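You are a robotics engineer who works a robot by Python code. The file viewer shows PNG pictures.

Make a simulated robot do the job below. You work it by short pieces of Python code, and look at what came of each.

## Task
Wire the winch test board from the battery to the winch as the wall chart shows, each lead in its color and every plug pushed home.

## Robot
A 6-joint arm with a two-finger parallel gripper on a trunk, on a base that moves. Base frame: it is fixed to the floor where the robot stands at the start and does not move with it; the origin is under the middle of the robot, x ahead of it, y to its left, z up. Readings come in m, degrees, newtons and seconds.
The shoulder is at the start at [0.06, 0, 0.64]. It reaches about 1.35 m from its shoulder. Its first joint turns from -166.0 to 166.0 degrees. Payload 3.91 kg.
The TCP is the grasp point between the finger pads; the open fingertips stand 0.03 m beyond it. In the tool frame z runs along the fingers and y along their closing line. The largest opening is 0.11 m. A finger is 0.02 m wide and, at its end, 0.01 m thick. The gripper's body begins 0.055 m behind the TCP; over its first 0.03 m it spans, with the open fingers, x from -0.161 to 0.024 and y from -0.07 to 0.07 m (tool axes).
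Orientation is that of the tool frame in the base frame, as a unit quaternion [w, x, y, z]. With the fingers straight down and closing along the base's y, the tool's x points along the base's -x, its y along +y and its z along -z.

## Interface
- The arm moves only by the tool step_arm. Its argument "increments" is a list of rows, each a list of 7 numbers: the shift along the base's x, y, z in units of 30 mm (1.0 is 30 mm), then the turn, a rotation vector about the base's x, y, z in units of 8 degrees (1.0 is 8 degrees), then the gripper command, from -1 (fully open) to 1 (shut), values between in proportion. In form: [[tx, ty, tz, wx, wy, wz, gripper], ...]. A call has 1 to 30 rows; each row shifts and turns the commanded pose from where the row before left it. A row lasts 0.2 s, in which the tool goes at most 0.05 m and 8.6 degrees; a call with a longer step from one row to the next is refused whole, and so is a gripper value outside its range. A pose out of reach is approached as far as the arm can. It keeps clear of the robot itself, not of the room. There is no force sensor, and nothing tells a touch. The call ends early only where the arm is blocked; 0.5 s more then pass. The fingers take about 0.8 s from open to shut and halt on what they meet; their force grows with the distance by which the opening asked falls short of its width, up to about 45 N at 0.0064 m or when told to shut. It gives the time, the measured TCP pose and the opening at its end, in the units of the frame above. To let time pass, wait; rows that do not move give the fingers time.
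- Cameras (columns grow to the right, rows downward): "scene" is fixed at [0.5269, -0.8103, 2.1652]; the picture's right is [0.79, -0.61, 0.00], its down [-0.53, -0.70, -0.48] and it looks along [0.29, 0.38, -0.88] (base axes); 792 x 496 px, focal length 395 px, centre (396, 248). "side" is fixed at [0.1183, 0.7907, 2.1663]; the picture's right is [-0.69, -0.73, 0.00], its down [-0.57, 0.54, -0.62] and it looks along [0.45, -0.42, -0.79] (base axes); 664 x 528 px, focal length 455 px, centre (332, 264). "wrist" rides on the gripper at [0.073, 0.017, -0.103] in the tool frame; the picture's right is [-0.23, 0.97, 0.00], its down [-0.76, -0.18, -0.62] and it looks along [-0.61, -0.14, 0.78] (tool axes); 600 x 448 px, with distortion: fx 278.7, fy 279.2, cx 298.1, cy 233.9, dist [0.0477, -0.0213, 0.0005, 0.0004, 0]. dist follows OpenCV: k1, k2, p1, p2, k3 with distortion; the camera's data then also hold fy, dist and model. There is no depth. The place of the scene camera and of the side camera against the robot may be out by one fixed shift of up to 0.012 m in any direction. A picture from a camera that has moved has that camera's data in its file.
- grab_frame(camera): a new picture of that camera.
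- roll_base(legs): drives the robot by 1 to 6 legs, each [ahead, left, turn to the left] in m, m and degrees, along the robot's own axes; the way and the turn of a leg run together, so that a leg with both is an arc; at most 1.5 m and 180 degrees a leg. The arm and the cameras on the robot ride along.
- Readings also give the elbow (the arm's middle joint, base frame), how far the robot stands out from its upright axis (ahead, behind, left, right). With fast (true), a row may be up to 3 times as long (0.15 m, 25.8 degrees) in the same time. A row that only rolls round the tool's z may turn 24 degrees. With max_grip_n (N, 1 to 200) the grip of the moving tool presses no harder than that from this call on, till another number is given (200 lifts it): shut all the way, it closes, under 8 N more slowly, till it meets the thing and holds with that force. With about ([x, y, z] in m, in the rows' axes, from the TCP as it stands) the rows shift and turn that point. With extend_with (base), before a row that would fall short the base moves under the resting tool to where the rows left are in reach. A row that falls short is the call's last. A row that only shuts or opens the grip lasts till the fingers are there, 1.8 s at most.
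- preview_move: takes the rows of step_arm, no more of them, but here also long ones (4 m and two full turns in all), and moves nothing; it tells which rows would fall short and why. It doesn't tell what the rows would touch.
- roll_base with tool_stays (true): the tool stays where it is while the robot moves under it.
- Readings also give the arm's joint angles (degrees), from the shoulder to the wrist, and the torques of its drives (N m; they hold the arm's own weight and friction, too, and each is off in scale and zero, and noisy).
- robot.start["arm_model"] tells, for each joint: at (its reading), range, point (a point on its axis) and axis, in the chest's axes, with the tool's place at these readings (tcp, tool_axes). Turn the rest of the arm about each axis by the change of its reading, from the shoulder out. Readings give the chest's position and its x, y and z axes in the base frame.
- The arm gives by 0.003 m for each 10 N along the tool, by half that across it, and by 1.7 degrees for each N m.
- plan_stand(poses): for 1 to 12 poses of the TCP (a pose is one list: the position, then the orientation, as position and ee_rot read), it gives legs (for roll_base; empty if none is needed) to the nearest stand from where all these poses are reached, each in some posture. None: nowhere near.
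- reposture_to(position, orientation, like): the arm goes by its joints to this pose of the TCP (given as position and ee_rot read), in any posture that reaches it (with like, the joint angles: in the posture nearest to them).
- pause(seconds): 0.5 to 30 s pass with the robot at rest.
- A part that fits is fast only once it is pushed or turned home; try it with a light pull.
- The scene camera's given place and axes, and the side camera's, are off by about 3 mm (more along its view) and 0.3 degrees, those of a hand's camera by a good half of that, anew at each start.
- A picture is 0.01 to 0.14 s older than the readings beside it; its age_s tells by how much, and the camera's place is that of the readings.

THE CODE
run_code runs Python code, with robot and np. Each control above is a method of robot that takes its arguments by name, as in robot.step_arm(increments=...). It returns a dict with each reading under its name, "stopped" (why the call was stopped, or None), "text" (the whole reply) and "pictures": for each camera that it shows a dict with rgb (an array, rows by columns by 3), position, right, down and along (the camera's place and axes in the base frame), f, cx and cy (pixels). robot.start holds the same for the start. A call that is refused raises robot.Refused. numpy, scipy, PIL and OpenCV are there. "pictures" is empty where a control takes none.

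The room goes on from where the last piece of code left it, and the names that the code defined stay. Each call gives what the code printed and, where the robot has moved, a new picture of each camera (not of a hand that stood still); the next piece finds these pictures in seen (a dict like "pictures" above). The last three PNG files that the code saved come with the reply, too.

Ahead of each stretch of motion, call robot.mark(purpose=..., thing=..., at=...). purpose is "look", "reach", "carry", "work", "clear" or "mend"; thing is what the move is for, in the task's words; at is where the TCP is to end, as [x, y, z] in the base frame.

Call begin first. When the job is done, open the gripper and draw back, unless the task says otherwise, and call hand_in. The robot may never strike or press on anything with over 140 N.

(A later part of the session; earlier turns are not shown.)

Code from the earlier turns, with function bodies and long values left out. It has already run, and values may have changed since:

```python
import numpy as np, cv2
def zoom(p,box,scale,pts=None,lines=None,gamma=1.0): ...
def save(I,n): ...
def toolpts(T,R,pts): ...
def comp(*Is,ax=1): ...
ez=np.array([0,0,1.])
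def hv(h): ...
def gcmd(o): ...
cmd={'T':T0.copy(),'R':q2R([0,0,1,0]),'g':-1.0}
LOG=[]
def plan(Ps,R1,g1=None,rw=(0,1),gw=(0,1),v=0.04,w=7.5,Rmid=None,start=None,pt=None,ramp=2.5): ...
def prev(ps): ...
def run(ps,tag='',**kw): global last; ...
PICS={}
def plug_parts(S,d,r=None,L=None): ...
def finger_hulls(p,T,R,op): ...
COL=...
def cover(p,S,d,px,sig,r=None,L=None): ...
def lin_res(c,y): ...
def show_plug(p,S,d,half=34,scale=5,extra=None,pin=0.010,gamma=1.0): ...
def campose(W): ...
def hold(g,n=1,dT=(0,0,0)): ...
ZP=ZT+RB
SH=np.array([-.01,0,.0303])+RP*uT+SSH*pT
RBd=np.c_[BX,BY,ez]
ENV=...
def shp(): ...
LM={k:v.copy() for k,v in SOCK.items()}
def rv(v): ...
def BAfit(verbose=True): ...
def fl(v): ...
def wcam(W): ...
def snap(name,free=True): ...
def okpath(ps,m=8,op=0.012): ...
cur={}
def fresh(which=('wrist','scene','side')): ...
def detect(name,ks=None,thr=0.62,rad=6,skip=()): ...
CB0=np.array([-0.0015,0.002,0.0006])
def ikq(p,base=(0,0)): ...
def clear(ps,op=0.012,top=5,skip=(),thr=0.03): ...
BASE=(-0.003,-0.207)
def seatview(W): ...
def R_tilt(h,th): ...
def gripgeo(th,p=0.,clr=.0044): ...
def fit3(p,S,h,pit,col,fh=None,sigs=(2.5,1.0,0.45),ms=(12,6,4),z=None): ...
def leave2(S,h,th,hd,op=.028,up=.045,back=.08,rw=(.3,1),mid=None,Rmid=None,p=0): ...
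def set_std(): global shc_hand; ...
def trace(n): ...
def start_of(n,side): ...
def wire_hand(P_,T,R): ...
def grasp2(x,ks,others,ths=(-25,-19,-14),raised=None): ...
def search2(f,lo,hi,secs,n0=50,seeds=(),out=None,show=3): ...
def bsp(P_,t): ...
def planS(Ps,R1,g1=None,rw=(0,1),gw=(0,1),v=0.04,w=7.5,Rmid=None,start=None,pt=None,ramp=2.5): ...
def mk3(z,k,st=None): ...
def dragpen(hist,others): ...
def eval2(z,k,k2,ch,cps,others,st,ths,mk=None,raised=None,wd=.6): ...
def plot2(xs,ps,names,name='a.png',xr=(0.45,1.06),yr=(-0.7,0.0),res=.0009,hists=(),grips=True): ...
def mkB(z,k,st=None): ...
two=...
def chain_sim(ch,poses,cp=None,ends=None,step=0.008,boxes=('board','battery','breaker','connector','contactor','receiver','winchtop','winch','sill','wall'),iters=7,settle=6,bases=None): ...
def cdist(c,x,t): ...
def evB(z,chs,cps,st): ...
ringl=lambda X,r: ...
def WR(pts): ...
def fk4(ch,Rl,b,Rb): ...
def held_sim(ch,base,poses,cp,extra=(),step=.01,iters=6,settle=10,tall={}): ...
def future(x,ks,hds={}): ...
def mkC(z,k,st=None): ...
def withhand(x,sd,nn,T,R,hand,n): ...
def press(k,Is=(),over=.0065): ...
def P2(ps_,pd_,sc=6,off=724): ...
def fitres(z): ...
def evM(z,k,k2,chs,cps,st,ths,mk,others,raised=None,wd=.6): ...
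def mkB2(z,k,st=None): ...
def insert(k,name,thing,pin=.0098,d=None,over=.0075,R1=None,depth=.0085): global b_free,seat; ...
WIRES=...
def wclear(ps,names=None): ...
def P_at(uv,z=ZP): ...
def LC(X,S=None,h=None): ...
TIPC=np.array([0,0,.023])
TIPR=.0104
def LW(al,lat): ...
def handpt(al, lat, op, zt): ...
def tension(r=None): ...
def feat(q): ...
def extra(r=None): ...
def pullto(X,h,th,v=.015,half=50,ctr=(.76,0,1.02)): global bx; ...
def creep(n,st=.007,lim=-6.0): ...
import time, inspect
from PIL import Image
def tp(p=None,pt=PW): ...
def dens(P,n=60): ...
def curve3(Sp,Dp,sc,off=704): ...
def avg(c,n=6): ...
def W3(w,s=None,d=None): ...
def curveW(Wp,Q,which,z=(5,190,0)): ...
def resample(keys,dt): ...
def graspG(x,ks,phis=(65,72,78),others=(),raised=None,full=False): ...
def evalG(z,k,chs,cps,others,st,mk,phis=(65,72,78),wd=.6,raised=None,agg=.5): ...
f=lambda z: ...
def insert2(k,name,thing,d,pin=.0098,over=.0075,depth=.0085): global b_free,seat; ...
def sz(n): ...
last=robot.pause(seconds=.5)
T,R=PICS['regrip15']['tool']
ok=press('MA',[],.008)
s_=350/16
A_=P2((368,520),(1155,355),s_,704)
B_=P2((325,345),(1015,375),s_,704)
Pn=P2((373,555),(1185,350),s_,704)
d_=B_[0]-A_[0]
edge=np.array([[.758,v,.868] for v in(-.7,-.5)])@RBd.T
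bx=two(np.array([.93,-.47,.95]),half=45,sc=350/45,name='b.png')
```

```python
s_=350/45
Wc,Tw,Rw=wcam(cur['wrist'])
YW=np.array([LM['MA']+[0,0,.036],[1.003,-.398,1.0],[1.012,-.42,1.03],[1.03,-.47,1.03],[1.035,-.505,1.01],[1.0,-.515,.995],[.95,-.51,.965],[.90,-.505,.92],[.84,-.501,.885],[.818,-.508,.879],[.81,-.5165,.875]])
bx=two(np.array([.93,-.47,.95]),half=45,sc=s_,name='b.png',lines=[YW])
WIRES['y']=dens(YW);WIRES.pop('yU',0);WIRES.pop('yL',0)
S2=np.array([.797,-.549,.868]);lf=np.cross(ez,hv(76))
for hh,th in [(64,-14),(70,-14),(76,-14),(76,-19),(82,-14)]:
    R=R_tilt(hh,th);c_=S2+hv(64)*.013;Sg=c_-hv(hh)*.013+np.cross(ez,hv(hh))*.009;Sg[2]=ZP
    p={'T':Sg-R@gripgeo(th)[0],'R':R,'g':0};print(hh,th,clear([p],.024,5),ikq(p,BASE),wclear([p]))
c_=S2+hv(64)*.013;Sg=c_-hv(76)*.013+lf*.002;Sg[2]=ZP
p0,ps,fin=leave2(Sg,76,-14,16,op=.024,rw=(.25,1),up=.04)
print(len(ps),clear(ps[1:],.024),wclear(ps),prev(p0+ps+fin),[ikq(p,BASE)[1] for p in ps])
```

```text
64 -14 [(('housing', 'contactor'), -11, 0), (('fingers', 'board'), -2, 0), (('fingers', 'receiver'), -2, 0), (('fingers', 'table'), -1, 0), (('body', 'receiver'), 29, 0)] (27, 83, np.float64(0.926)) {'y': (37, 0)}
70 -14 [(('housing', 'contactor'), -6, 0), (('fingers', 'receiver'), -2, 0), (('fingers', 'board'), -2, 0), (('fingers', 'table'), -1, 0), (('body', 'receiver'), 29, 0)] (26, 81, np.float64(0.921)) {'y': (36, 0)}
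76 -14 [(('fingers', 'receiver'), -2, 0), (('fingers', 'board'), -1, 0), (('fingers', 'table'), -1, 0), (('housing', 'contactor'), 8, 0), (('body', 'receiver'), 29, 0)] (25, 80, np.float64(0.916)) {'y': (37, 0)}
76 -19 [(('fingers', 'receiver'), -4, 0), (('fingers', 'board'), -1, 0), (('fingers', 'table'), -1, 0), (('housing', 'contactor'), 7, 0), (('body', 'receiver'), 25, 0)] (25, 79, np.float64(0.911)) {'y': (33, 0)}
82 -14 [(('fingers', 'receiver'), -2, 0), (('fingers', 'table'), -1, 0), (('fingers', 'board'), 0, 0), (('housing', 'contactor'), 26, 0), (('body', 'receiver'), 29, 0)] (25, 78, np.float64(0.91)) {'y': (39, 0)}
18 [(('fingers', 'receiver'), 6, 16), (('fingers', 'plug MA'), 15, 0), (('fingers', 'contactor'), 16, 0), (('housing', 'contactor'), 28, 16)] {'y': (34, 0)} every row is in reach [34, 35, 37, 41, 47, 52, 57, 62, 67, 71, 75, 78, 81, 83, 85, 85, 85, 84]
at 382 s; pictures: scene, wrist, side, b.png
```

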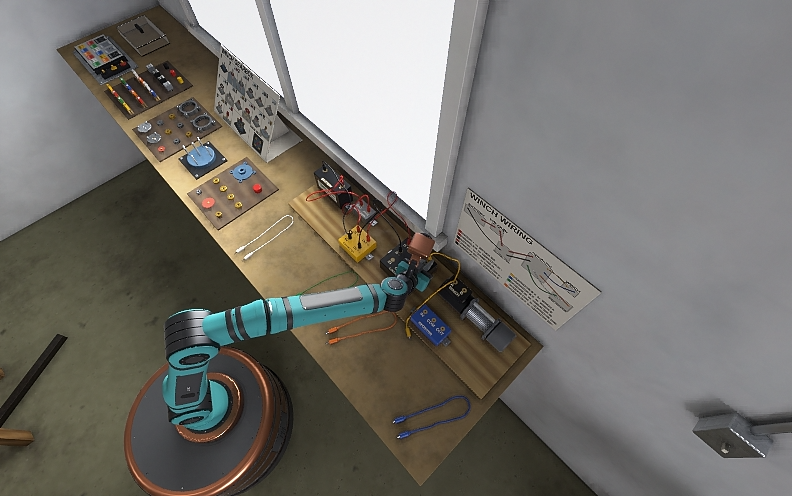

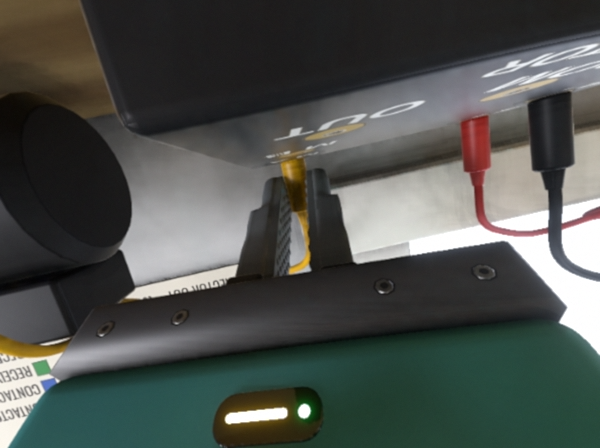

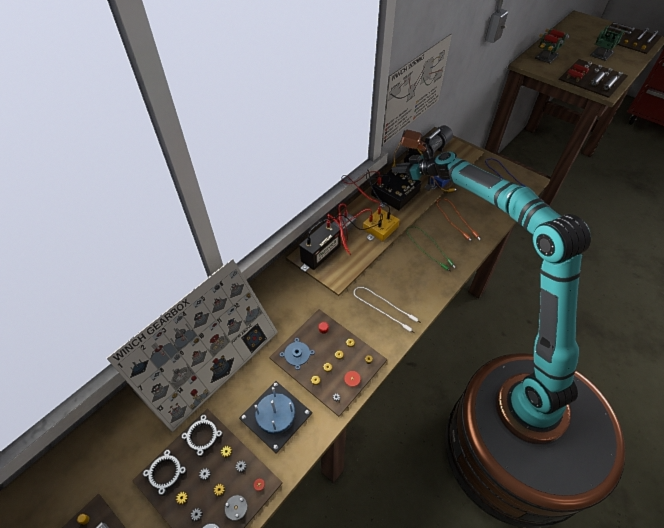

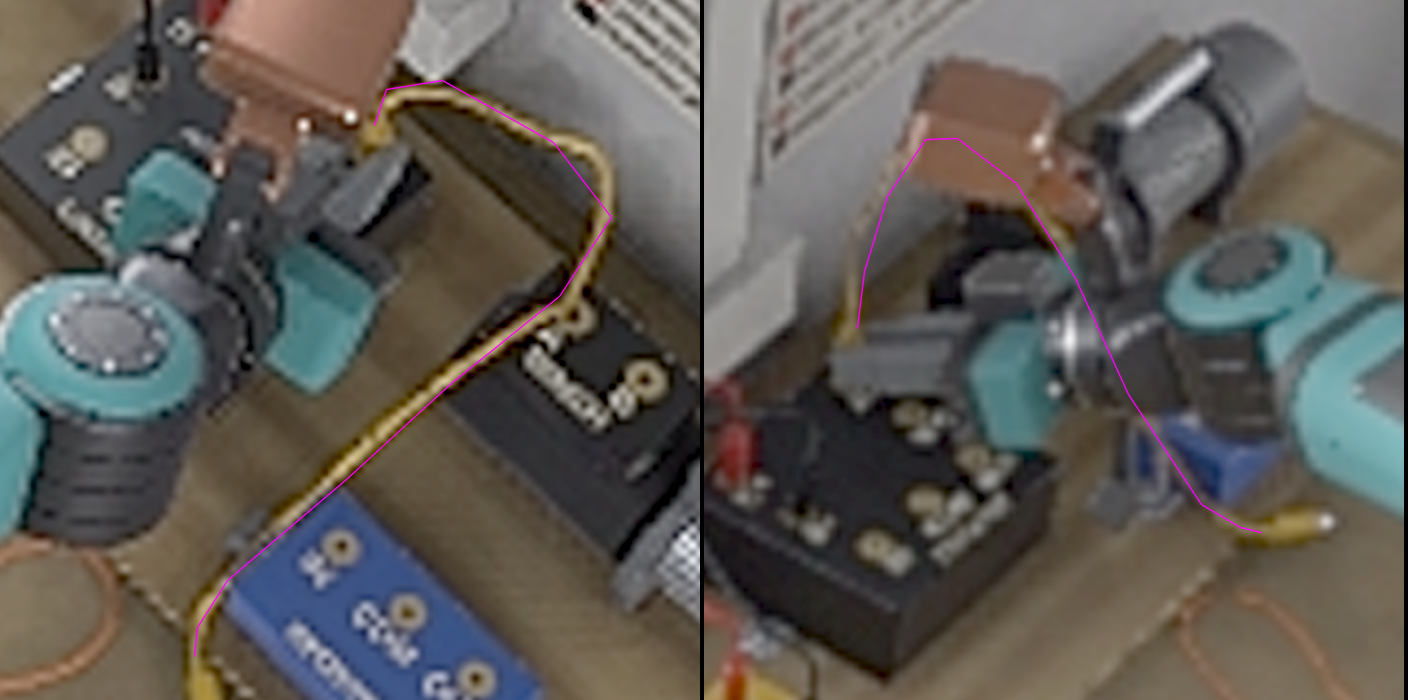

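```python
def R_roll(h,th,ro): return rv(hv(h)*np.radians(ro))@R_tilt(h,th)
hh,th,ro=74,-14,-7;Rg=R_roll(hh,th,ro);shg=gripgeo(th)[0];lf=np.cross(ez,hv(hh))
Sg=c_-hv(hh)*.013+lf*.004;Sg[2]=ZP
for dz,dl in[(.04,0),(.012,0),(.007,.003),(.0022,.008)]:
    p={'T':Sg+[0,0,dz]+lf*dl-Rg@shg,'R':Rg,'g':0};print(dz,dl,clear([p],.024,4))
g=gcmd(.024);p0=hold(g,1);a=cmd['T']+cmd['R']@shg;goal=Sg+[0,0,.042]-CB0
ps=plan([a-.08*hv(16)+[0,0,.025],a-.144*hv(16)+[0,0,.06],goal+[-.01,0,.07]-.02*hv(hh),goal],Rg,g,rw=(.25,1),start=p0[-1],pt=shg)
print(len(ps),clear(ps[1:],.024),wclear(ps))
if okpath(p0+ps,m=7,op=.024):
    robot.mark(purpose='clear',thing='plug in contactor M A',at=fl(ps[2]['T']));run(p0,'open')
    robot.mark(purpose='reach',thing='other plug of the yellow lead',at=fl(Sg-Rg@shg));run(ps,'pre');fresh()
    cam,T,R=wcam(cur['wrist']);save(show_plug(cam,S2,hv(64),60,6,gamma=.8),'a.png')
    bx=two(np.array([.93,-.47,.95]),half=45,sc=350/45,name='b.png')
```

```text
0.04 0 [(('fingers', 'receiver'), 9, 0)]
0.012 0 [(('fingers', 'receiver'), 3, 0), (('fingers', 'board'), 5, 0), (('fingers', 'table'), 9, 0), (('housing', 'contactor'), 12, 0)]
0.007 0.003 [(('fingers', 'board'), 1, 0), (('fingers', 'table'), 4, 0), (('fingers', 'receiver'), 6, 0), (('housing', 'contactor'), 10, 0)]
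0.0022 0.008 [(('fingers', 'table'), -1, 0), (('fingers', 'board'), 1, 0), (('fingers', 'receiver'), 5, 0), (('housing', 'contactor'), 12, 0)]
18 [(('fingers', 'receiver'), 8, 16), (('fingers', 'plug MA'), 15, 0), (('fingers', 'contactor'), 16, 0)] {'y': (34, 0)}
NOT RUN [(('fingers', 'plug MA'), 3, 0)] every row is in reach
at 382 s; pictures: scene, wrist, side
```

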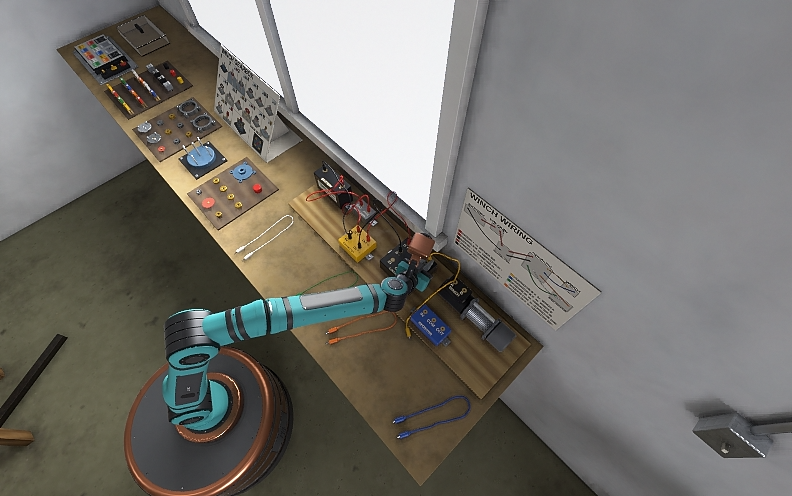

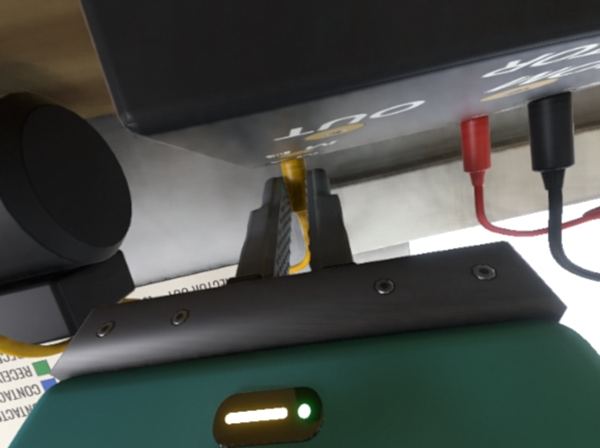

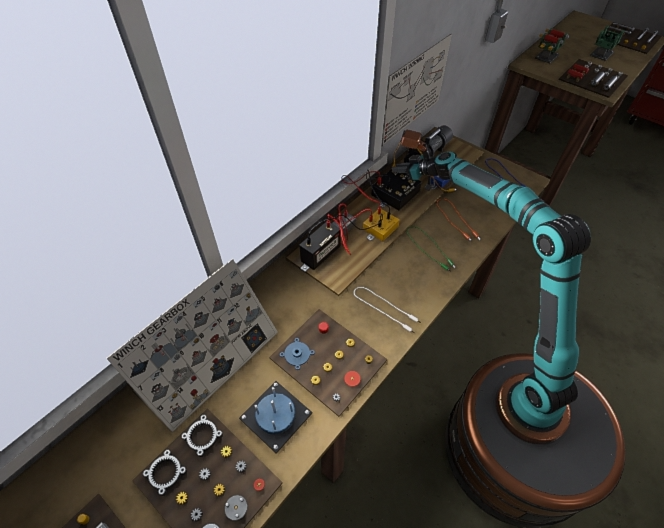

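```python
robot.mark(purpose='clear',thing='plug in contactor M A',at=fl(ps[2]['T']));run(p0,'open')
robot.mark(purpose='reach',thing='other plug of the yellow lead',at=fl(Sg-Rg@shg));run(ps,'pre');fresh()
cam,T,R=wcam(cur['wrist']);save(show_plug(cam,S2,hv(64),60,6,gamma=.8),'a.png')
bx=two(np.array([.93,-.47,.95]),half=45,sc=350/45,name='b.png')
```

```text
open n 1 t 382.8 err mm [-2.4  1.9  0.9] deg [ 0.44  0.38 -0.29] open 0.0241 q [18.2, 19.8, 0.0, 88.9, 72.5, 32.6, -85.4] tq [-0.54, -48.1, 1.06, -19.54, 0.77, -0.27, 0.39] 
pre n 18 t 386.9 err mm [-1.8  0.8 -1.6] deg [-0.38 -0.01 -0.4 ] open 0.0241 q [19.8, 17.9, 0.0, 82.9, -14.7, 71.5, -89.2] tq [-0.58, -45.59, 0.81, -19.99, 0.04, -0.24, 0.36]
at 387 s; pictures: scene, wrist, side, a.png, b.png
```

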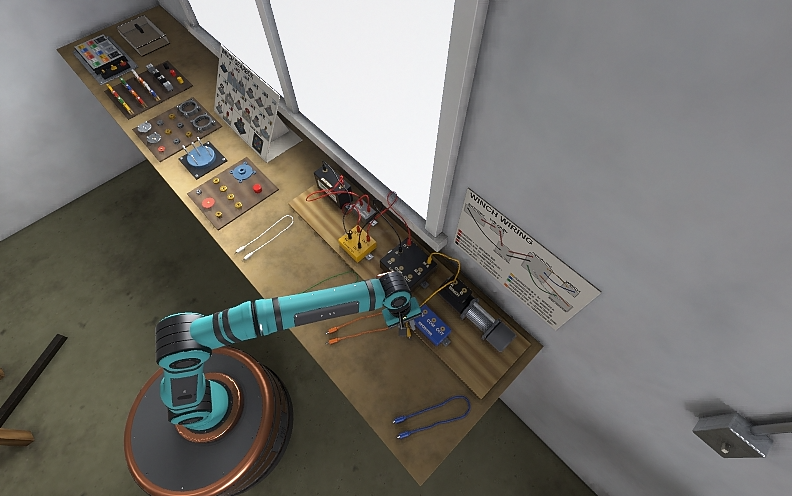

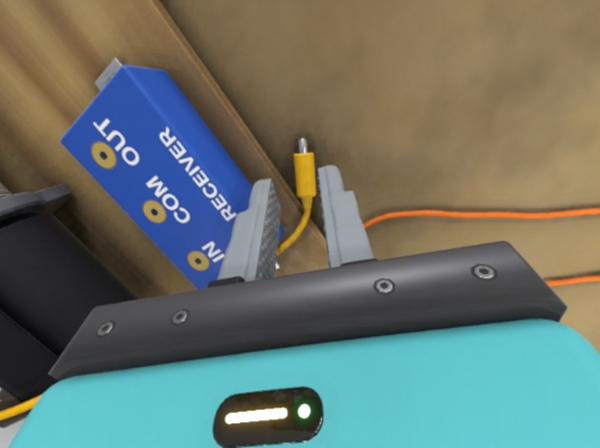

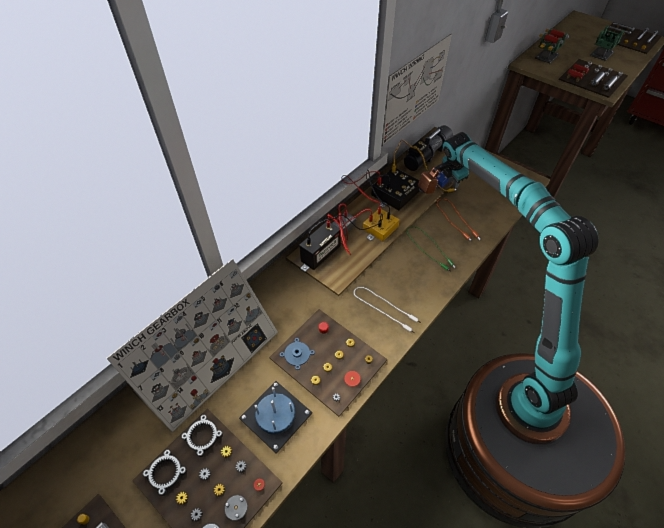

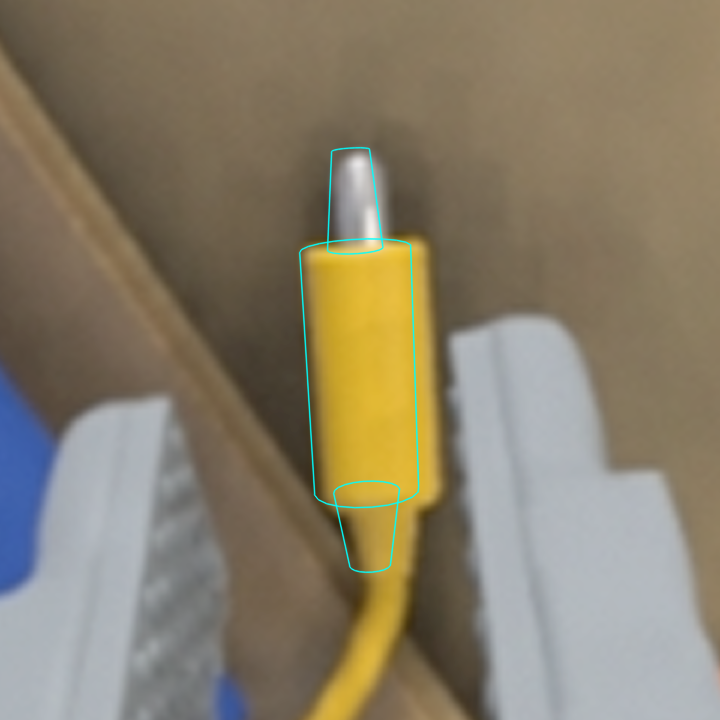

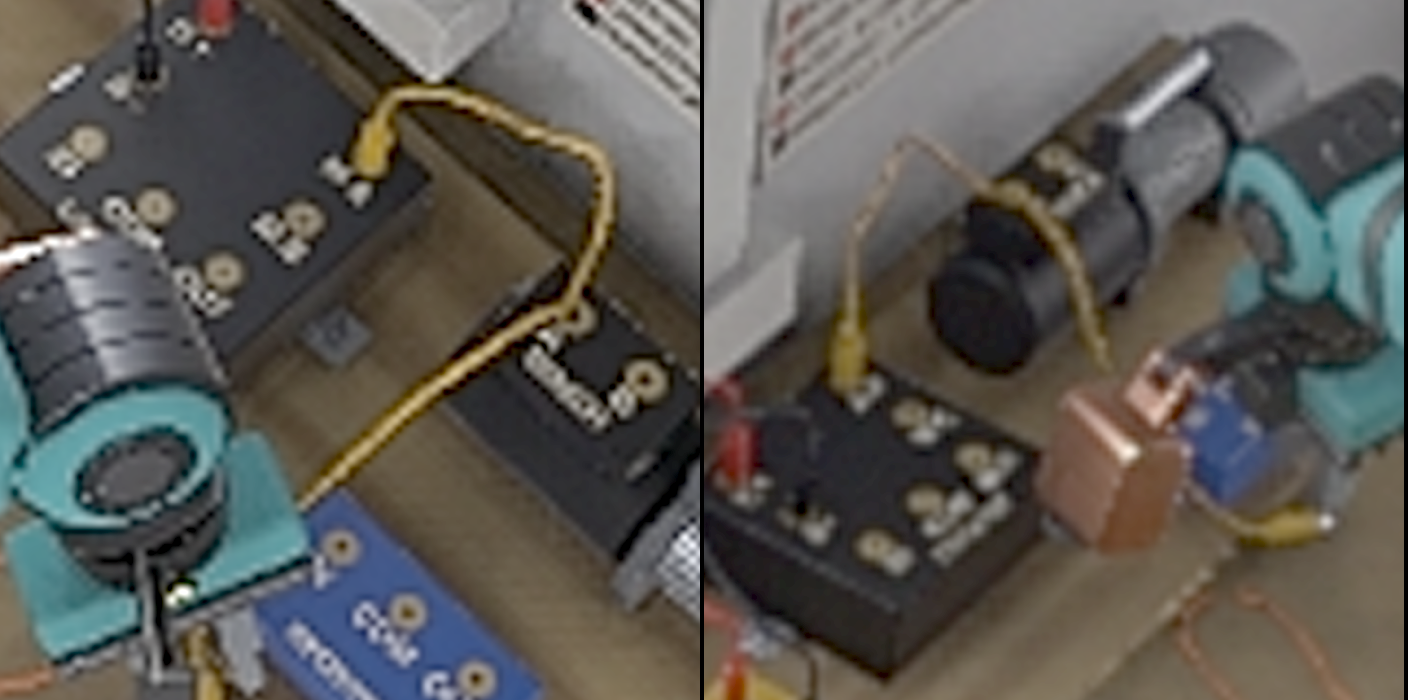

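```python
W=snap('view16');Tl=detect('view16',['rIN','rCOM','rOUT']);OFFS=BAfit();cam=PICS['view16']['cam'];cw=wcam(W)[0];print((cam['position']-cw['position'])*1e3)
fh=finger_hulls(W,*campose(W),last['opening']);Is=[]
for z in(.866,.868,.870):
    S3,h3,p3,e,D=fit3(cw,S2,65,8,'yellow',fh,z=z);print(z,S3,round(h3,1),round(p3,1),round(e,3));Is.append(show_plug(cw,S3,D,40,5,gamma=.9))
save(comp(comp(*Is),Tl,ax=0),'a.png')
ed=np.array([[.760,v,.868] for v in(-.75,-.52)])@RBd.T;rc=np.array([[.773,-.716,.91],[.773,-.586,.91],[.841,-.586,.91],[.841,-.716,.91],[.773,-.716,.91],[.773,-.716,.868],[.773,-.586,.868]])@RBd.T
save(zoom(cw,(40,0,400,300),3,None,[dens(ed,20),dens(ed,20)-[0,0,.008],dens(rc,200)]),'b.png')
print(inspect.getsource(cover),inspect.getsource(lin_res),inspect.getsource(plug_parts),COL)
```

```text
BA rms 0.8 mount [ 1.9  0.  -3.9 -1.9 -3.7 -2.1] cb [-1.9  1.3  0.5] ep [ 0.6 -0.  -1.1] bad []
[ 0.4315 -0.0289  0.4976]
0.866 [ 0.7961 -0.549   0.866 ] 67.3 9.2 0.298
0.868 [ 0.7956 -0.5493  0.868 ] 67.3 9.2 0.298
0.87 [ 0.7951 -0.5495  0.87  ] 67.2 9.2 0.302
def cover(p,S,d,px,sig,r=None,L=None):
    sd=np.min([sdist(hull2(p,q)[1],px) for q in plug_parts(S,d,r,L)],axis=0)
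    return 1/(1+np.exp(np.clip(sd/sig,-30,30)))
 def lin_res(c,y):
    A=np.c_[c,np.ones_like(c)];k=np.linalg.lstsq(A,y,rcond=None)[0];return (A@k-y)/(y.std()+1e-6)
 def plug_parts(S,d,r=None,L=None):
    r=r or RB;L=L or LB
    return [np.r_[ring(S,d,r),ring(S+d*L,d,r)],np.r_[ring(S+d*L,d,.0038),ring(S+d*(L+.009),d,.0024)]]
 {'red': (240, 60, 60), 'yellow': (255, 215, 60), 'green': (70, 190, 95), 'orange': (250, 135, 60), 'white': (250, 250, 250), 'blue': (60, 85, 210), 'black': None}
at 387 s; pictures: a.png, b.png
```

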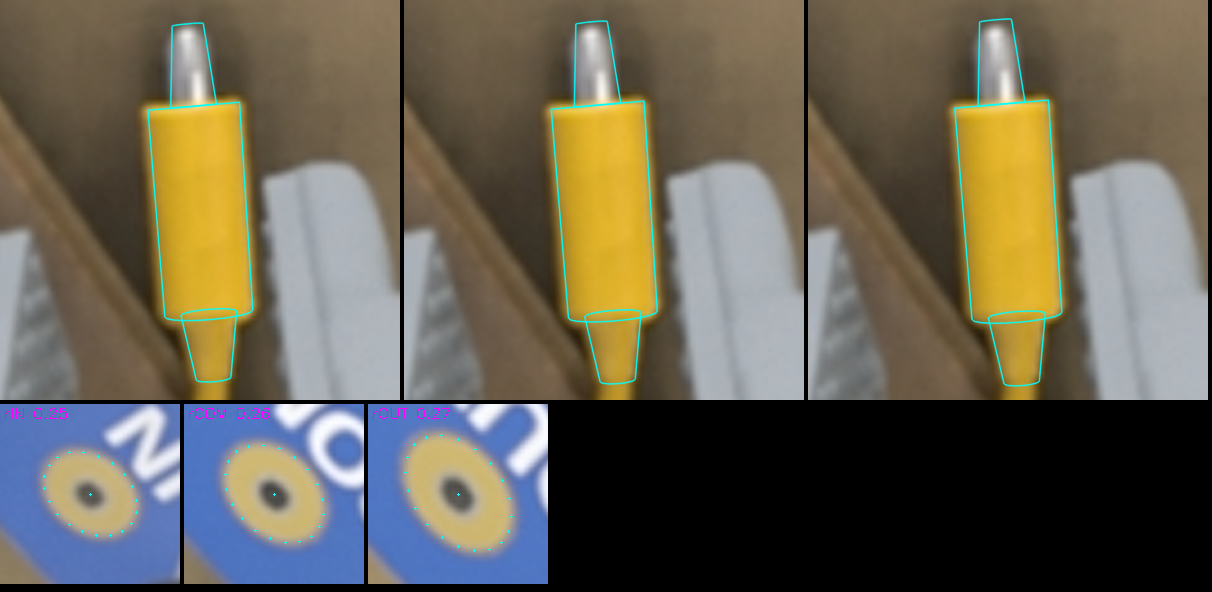

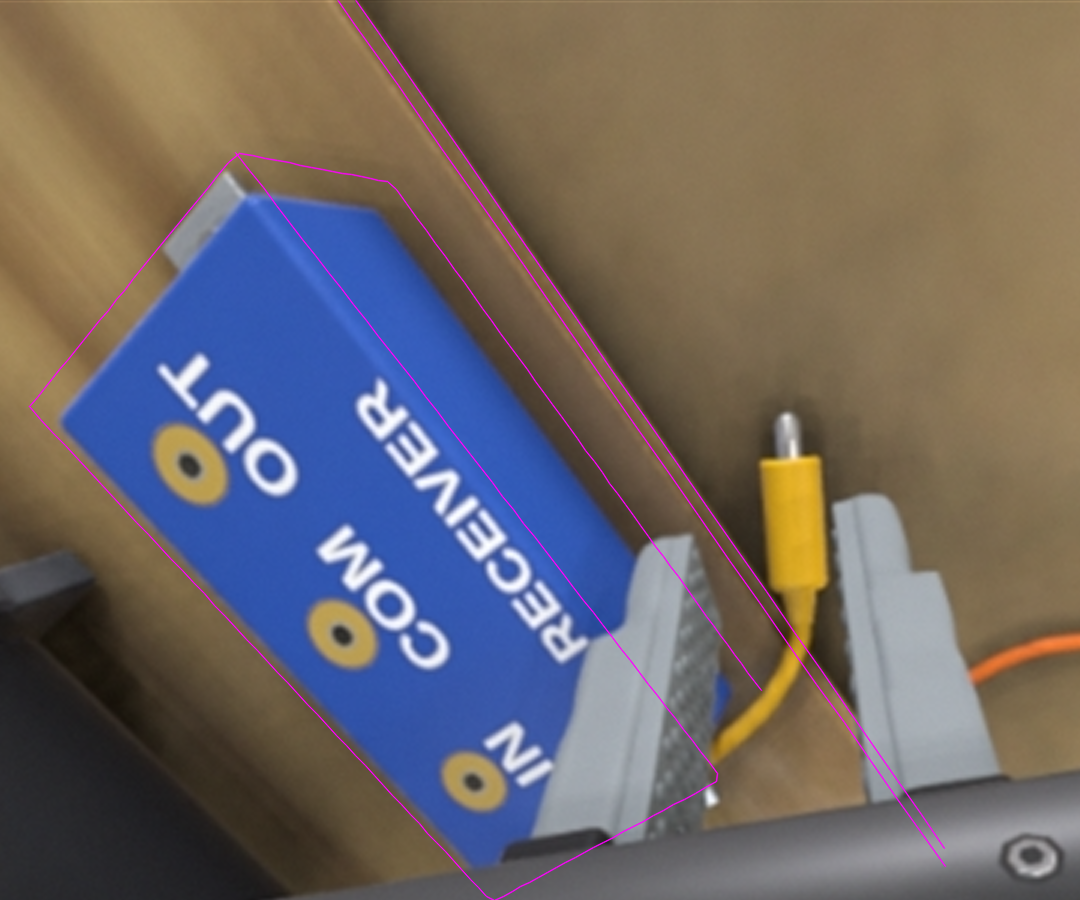

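```python
ENV['receiver']=(0.777,0.840,-0.712,-0.588,0.86,0.911);ENV['board']=(0.760,)+ENV['board'][1:]
S3=np.array([.7961,-.549,.866]);h3=67.3;p3=9.
hh=72;Rg=R_roll(hh,th,ro);shg=gripgeo(th,p3)[0];lf=np.cross(ez,hv(hh));cam,T,R=wcam(cur['wrist'])
c_=S3+hv(h3)*.013;Sg=c_-hv(hh)*.012
cb=(T+R@shg)-(cmd['T']+cmd['R']@shg);cb[2]=(cb[2]+CB0[2])/2;print(cb*1e3)
goal=Sg+lf*.0062+[0,0,.0016]-cb
ps=plan([goal-lf*.004+[0,0,.024],goal-lf*.004+[0,0,.008],goal],Rg,v=.014,rw=(0,.5),ramp=2,pt=shg)
for p in ps: print(clear([dict(p,T=p['T']+cb)],.024,3))
robot.mark(purpose='reach',thing='other plug of the yellow lead',at=fl(ps[-1]['T']))
r=run(ps,'down');fresh(['wrist']);W=cur['wrist'];cam,T,R=wcam(W);fh=finger_hulls(W,*campose(W),last['opening'])
S4,h4,p4,e,D=fit3(cam,S3,h3,p3,'yellow',fh,ms=(8,5,4),z=S3[2]);print(S4,h4,p4,e,'tool',((S4-T)@R*1e3).round(1),shg*1e3,extra())
BOT=dict(W=W,cam=cam,T=T,R=R,S=S4,h=h4,p=p4,D=D)
save(show_plug(cam,S4,D,50,6,[T+R@shg],gamma=.8),'a.png')
```

```text
[-1.7976  0.135  -0.0186]
[(('fingers', 'receiver'), 13, 0)]
[(('fingers', 'receiver'), 7, 0), (('fingers', 'board'), 21, 0), (('housing', 'contactor'), 22, 0)]
[(('fingers', 'receiver'), 7, 0), (('fingers', 'board'), 8, 0), (('housing', 'contactor'), 10, 0)]
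[(('fingers', 'board'), -1, 0), (('fingers', 'table'), 1, 0), (('housing', 'contactor'), 4, 0)]
[(('fingers', 'table'), -2, 0), (('fingers', 'board'), -1, 0), (('housing', 'contactor'), 2, 0)]
down n 5 t 388.4 err mm [-1.4  0.4  7.7] deg [-0.75 -1.25 -0.23] open 0.0251 q [19.6, 17.8, 0.0, 86.5, -15.2, 67.4, -85.9] tq [-2.86, -31.29, 1.12, -6.27, 1.43, 2.27, 0.13] 
[ 0.7956 -0.548   0.866 ] 67.31368541389 9.86161855448212 0.34477709365514764 tool [13.4 -2.6 40. ] [15.07    0.     29.6167] (array([14.51, 13.44]), -2.86)
at 388 s; pictures: scene, wrist, side, a.png
```

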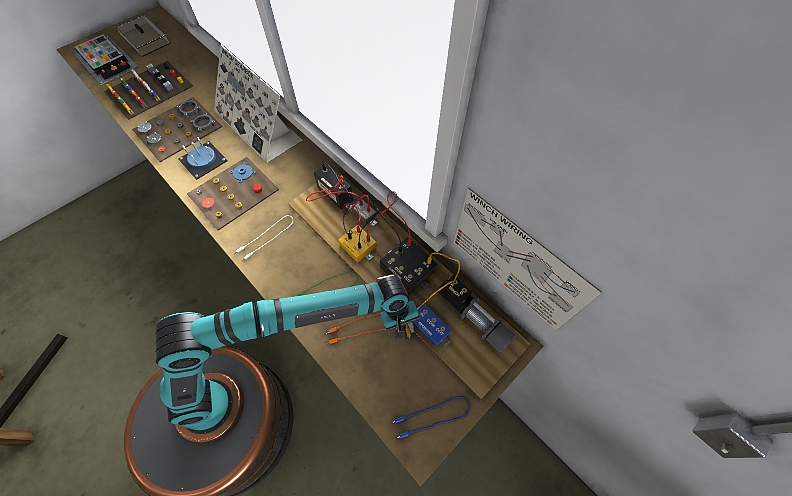

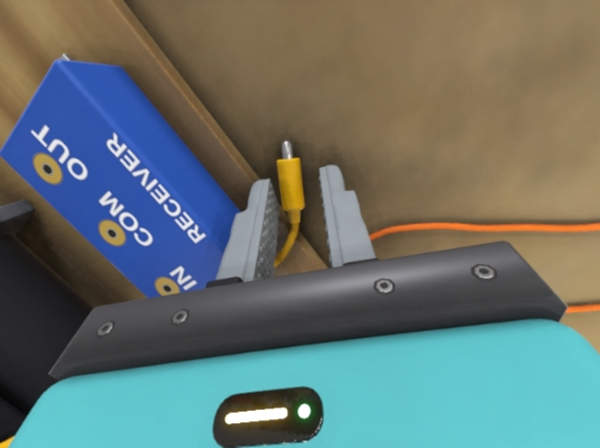

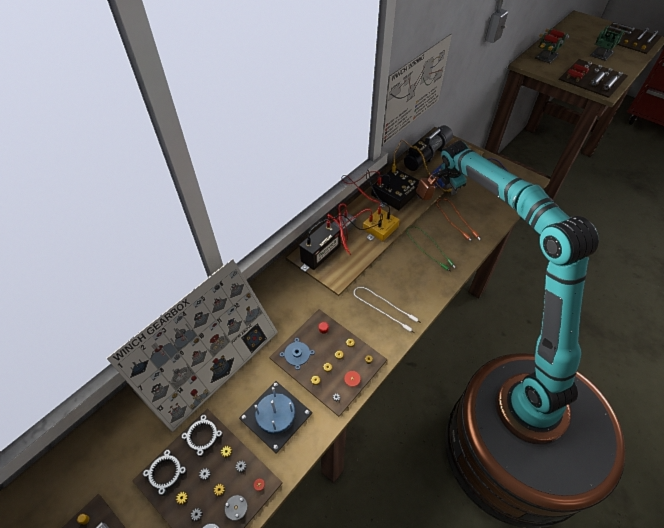

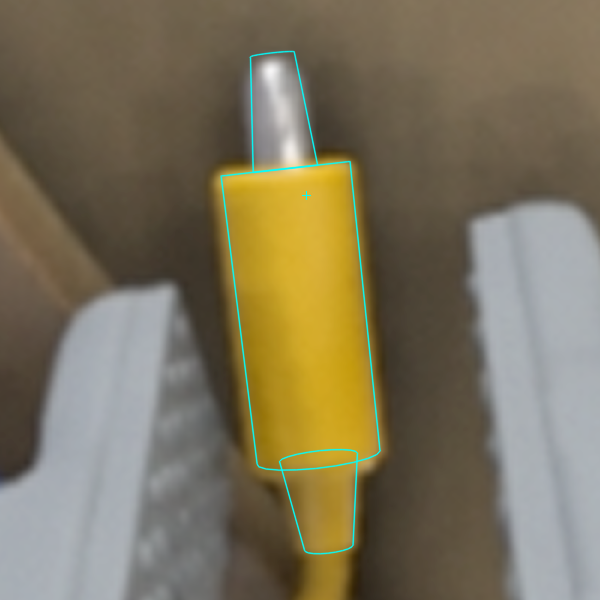

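```python
T0=cmd['T'].copy();fw=hv(hh)
ps=[dict(cmd,T=T0+d) for d in([0,0,.0045]+lf*.0007,[0,0,.0075]+lf*.002,[0,0,.006]+lf*.0028-fw*.001,[0,0,.002]+lf*.0028-fw*.001,[0,0,0.0003]+lf*.0028-fw*.001)]
robot.mark(purpose='mend',thing='fingertip off the board edge, at the yellow plug',at=fl(ps[-1]['T']))
r=run(ps,'down');fresh(['wrist']);W=cur['wrist'];cam,T,R=wcam(W);fh=finger_hulls(W,*campose(W),last['opening'])
S4,h4,p4,e,D=fit3(cam,S3+lf*.002,h3,p3,'yellow',fh,ms=(10,6,4),z=S3[2]);print(S4,h4,p4,e,'tool',((S4-T)@R*1e3).round(1),shg*1e3,extra(),D@R)
BOT=dict(W=W,cam=cam,T=T,R=R,S=S4,h=h4,p=p4,D=D)
save(show_plug(cam,S4,D,50,6,[T+R@shg],gamma=.8),'a.png')
```

```text
down n 5 t 389.6 err mm [-2.7  2.8  6.7] deg [-0.41 -1.15 -0.24] open 0.0255 q [19.7, 17.5, 0.0, 87.0, -14.9, 67.3, -86.1] tq [1.92, -32.94, 1.09, -7.5, 0.35, 2.91, 0.1] 
[ 0.7917 -0.546   0.866 ] 65.45390373911738 10.765677487572058 0.3596515730436934 tool [13.2 -2.5 39.1] [15.07    0.     29.6167] (array([12.53, 12.2 ]), 1.92) [-0.9065 -0.1341 -0.4003]
at 390 s; pictures: scene, wrist, side, a.png
```

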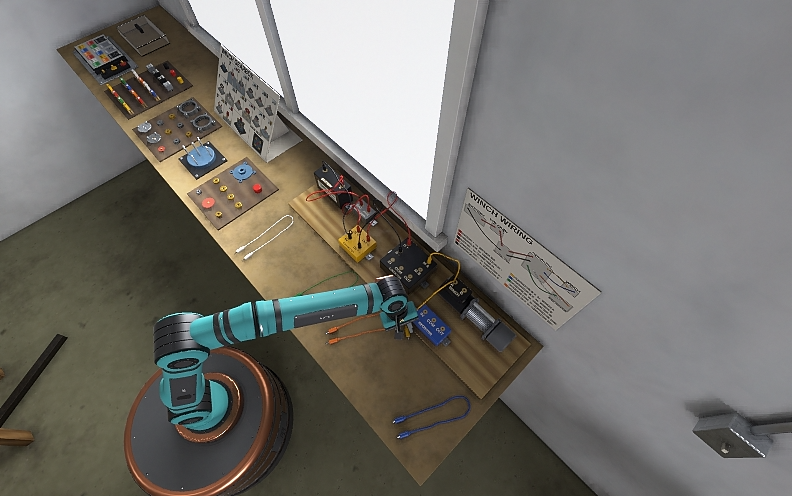

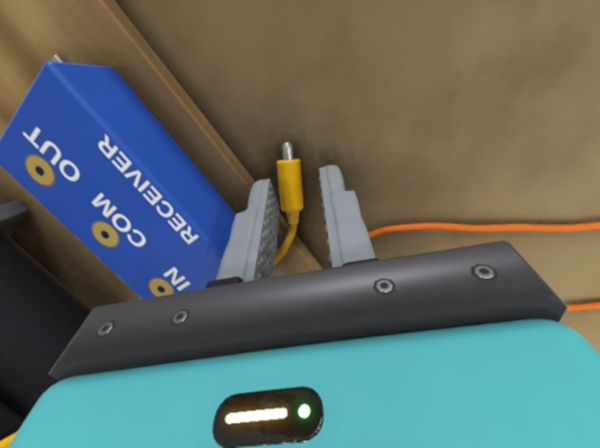

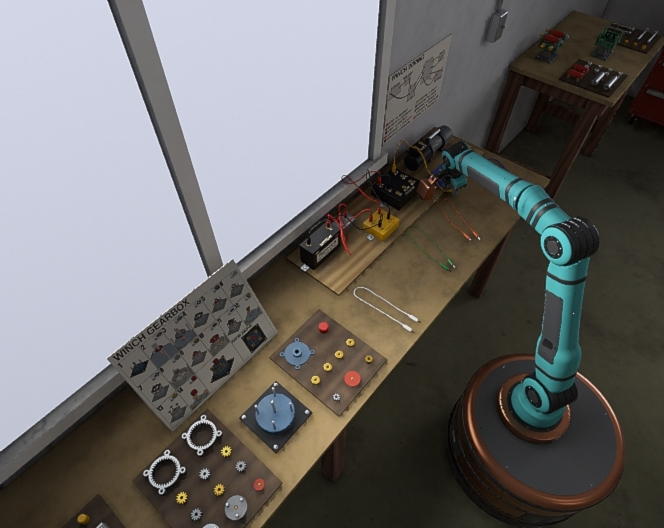

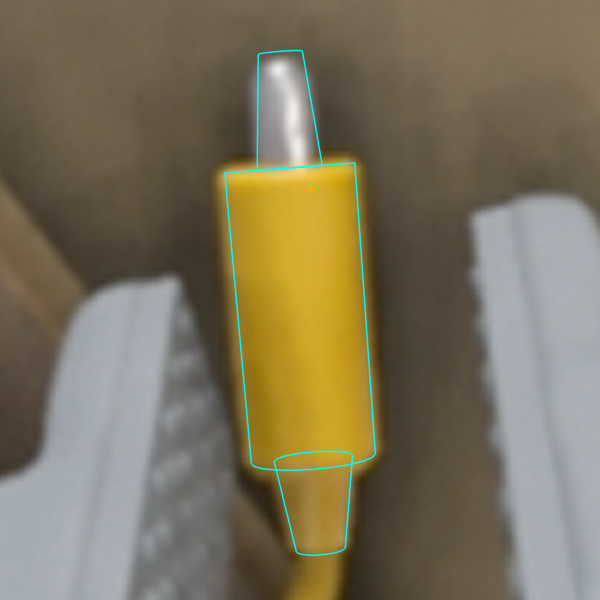

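```python
y0=last['opening']/2
cn=np.array([[x,-(y0+t),z] for x,z in[(-.01,.023),(-.01,.0303),(0,.0334),(.01,.0303)] for t in(0,.01)])
Xc=toolpts(T,R,cn);print((Xc@RBd).round(4))
print('left',(toolpts(T,R,cn*[1,-1,1])@RBd).round(4)[:,2])
print(clear([{'T':T,'R':R}],last['opening'],6),TIPC,TIPR)
ed=np.array([[.761,v,.868] for v in(-.75,-.52)])@RBd.T
save(zoom(cam,(200,120,360,280),6,Xc,[dens(ed,20)],gamma=.8),'a.png')
fresh(['scene','side']);bx=two(np.array([.84,-.45,.92]),half=35,sc=10,name='b.png')
```

```text
[[ 0.7507 -0.6033  0.8773]
 [ 0.7597 -0.6073  0.8788]
 [ 0.7509 -0.6053  0.8703]
 [ 0.76   -0.6093  0.8718]
 [ 0.7467 -0.6149  0.8697]
 [ 0.7558 -0.6189  0.8712]
 [ 0.7424 -0.6227  0.8751]
 [ 0.7514 -0.6268  0.8765]]
left [0.8737 0.8722 0.8667 0.8652 0.8661 0.8647 0.8715 0.87  ]
[(('fingers', 'board'), 4, 0), (('fingers', 'table'), 5, 0), (('housing', 'contactor'), 11, 0), (('fingers', 'receiver'), 12, 0)] [0.    0.    0.023] 0.0104
at 390 s; pictures: a.png, b.png
```

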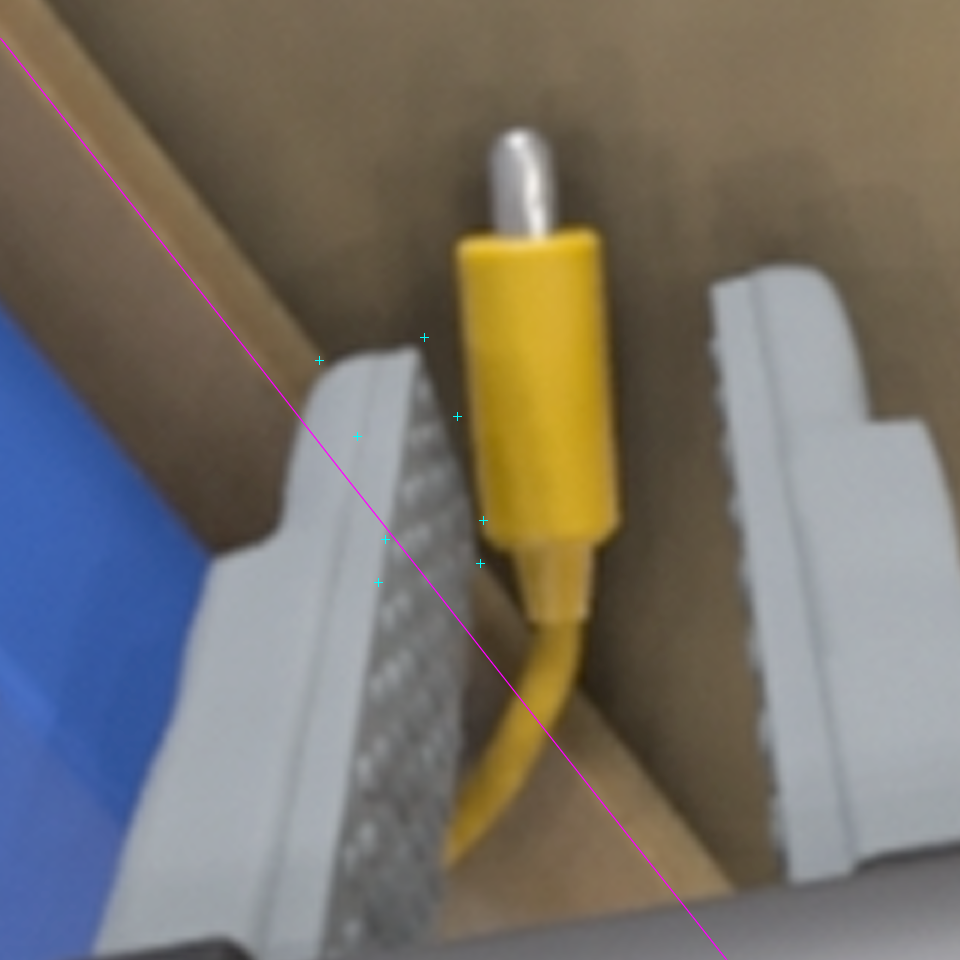

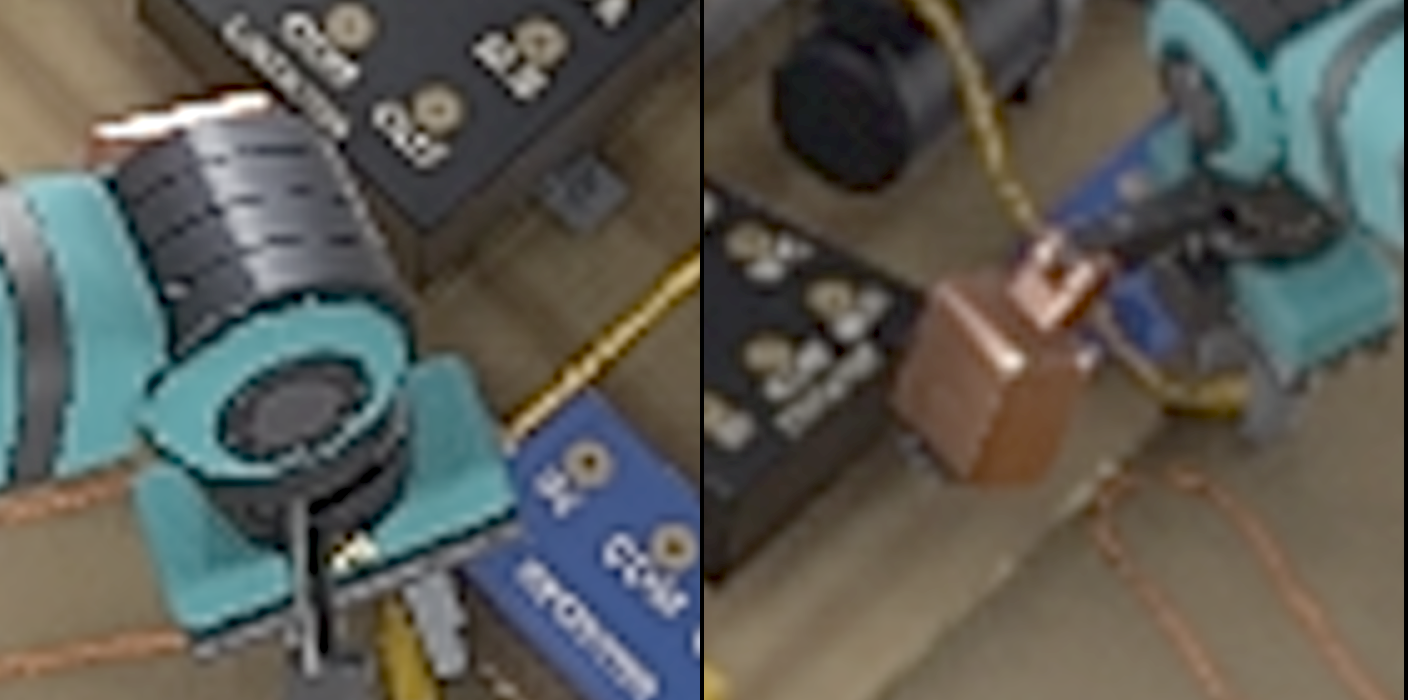

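```python
ENV['board']=(0.759,)+ENV['board'][1:5]+(.872,)
T0=cmd['T'].copy()
ps=[dict(cmd,T=T0+d) for d in([0,0,.0055],[0,0,.009]+lf*.002,[0,0,.009]+lf*.0055,[0,0,.006]+lf*.007,[0,0,.002]+lf*.007,[0,0,0.0006]+lf*.007)]
robot.mark(purpose='mend',thing='fingertip off the board edge, at the yellow plug',at=fl(ps[-1]['T']))
r=run(ps,'down');fresh(['wrist']);W=cur['wrist'];cam,T,R=wcam(W);fh=finger_hulls(W,*campose(W),last['opening'])
S4,h4,p4,e,D=fit3(cam,S4+lf*.006,h3,p3,'yellow',fh,ms=(12,6,4),z=S3[2]);print(S4,h4,p4,e,'tool',((S4-T)@R*1e3).round(1),shg*1e3,extra(),D@R)
BOT=dict(W=W,cam=cam,T=T,R=R,S=S4,h=h4,p=p4,D=D);y0=last['opening']/2;print('left tip',(toolpts(T,R,cn*[1,-1,1])).round(4)[:,2].min())
save(show_plug(cam,S4,D,50,6,[T+R@shg],gamma=.8),'a.png')
```

```text
down n 6 t 391.0 err mm [-4.4  1.5  1.9] deg [ 0.01 -0.13 -0.18] open 0.0242 q [19.7, 17.1, 0.0, 87.9, -14.9, 67.8, -86.3] tq [-0.67, -44.83, 0.75, -19.54, -0.07, -0.32, 0.29] 
[ 0.7814 -0.5367  0.866 ] 55.22156250893947 15.153766797430427 0.39902239311144616 tool [ 7.6  1.  32.6] [15.07    0.     29.6167] (array([0.14, 0.12]), -0.67) [-0.8433 -0.3061 -0.4417]
left tip 0.8607
at 391 s; pictures: scene, wrist, side, a.png
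```

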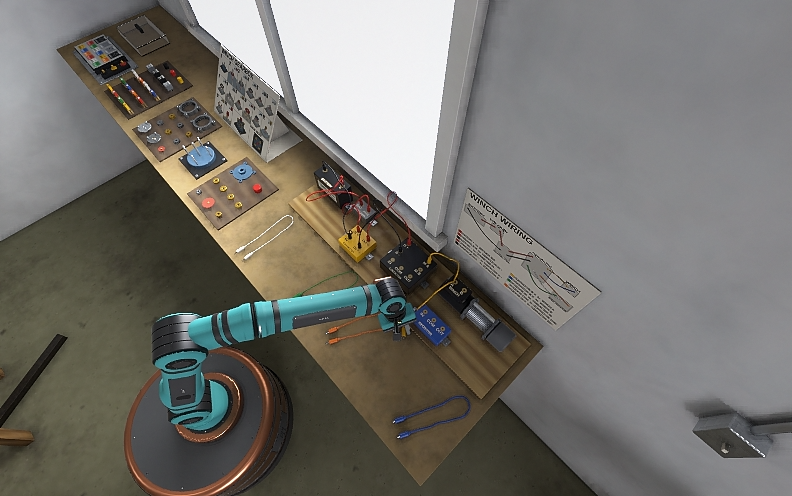

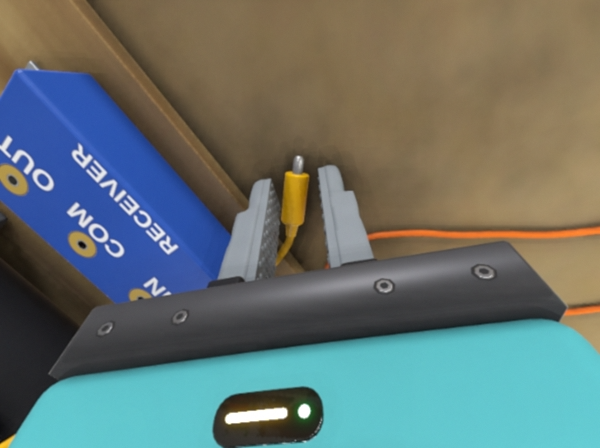

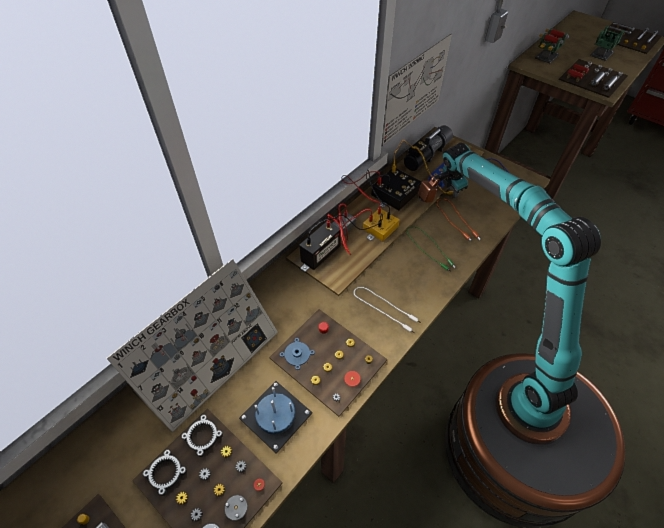

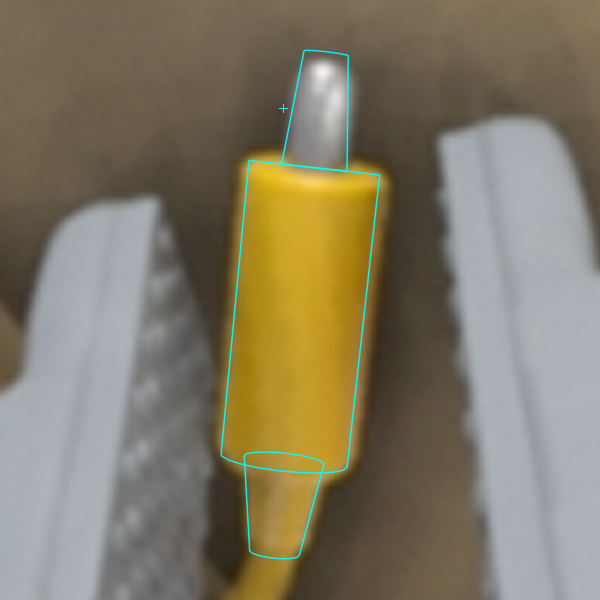

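```python
T0=cmd['T'].copy();fw=hv(hh)
ps=[dict(cmd,T=T0+d) for d in(fw*.002-lf*.001,fw*.0055-lf*.0012-[0,0,.0003],fw*.008-lf*.0008-[0,0,.0008])]
robot.mark(purpose='reach',thing='other plug of the yellow lead',at=fl(ps[-1]['T']));print(clear(ps,.024,4))
r=run(ps,'along');fresh(['wrist']);W=cur['wrist'];cam,T,R=wcam(W);fh=finger_hulls(W,*campose(W),last['opening'])
S4,h4,p4,e,D=fit3(cam,S4,h4,9,'yellow',fh,ms=(12,6,4),z=S3[2]);xt=(S4-T)@R*1e3;print(S4,h4,p4,e,'tool',xt.round(1),extra(),D@R)
BOT=dict(W=W,cam=cam,T=T,R=R,S=S4,h=h4,p=p4,D=D);I0=show_plug(cam,S4,D,50,6,[T+R@shg],gamma=.8);save(I0,'a.png')
if 12.5<xt[0]<17.5 and xt[2]<32 and e<.6:
    run(hold(1.0),'close');fresh(['wrist']);W=cur['wrist'];cam,T,R=wcam(W);CL=dict(W=W,cam=cam,T=T,R=R)
    save(comp(I0,zoom(cam,(245,125,345,225),6,gamma=.8)),'a.png')
```

```text
[(('fingers', 'table'), -2, 2), (('fingers', 'board'), 1, 2), (('fingers', 'receiver'), 5, 2), (('housing', 'contactor'), 6, 2)]
along n 3 t 392.1 err mm [-1.8 -0.2  1.3] deg [-0.16 -0.06  0.13] open 0.0242 q [19.1, 17.3, 0.0, 87.8, -15.1, 68.0, -85.7] tq [-2.69, -43.75, 1.18, -17.95, 0.41, -0.29, 0.44] 
[ 0.7843 -0.5343  0.866 ] 58.31608251390863 13.015560773399011 0.37066373063543323 tool [12.3  1.3 31.9] (array([1.41, 1.7 ]), -2.69) [-0.8697 -0.257  -0.4214]
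at 392 s; pictures: scene, wrist, side, a.png
```

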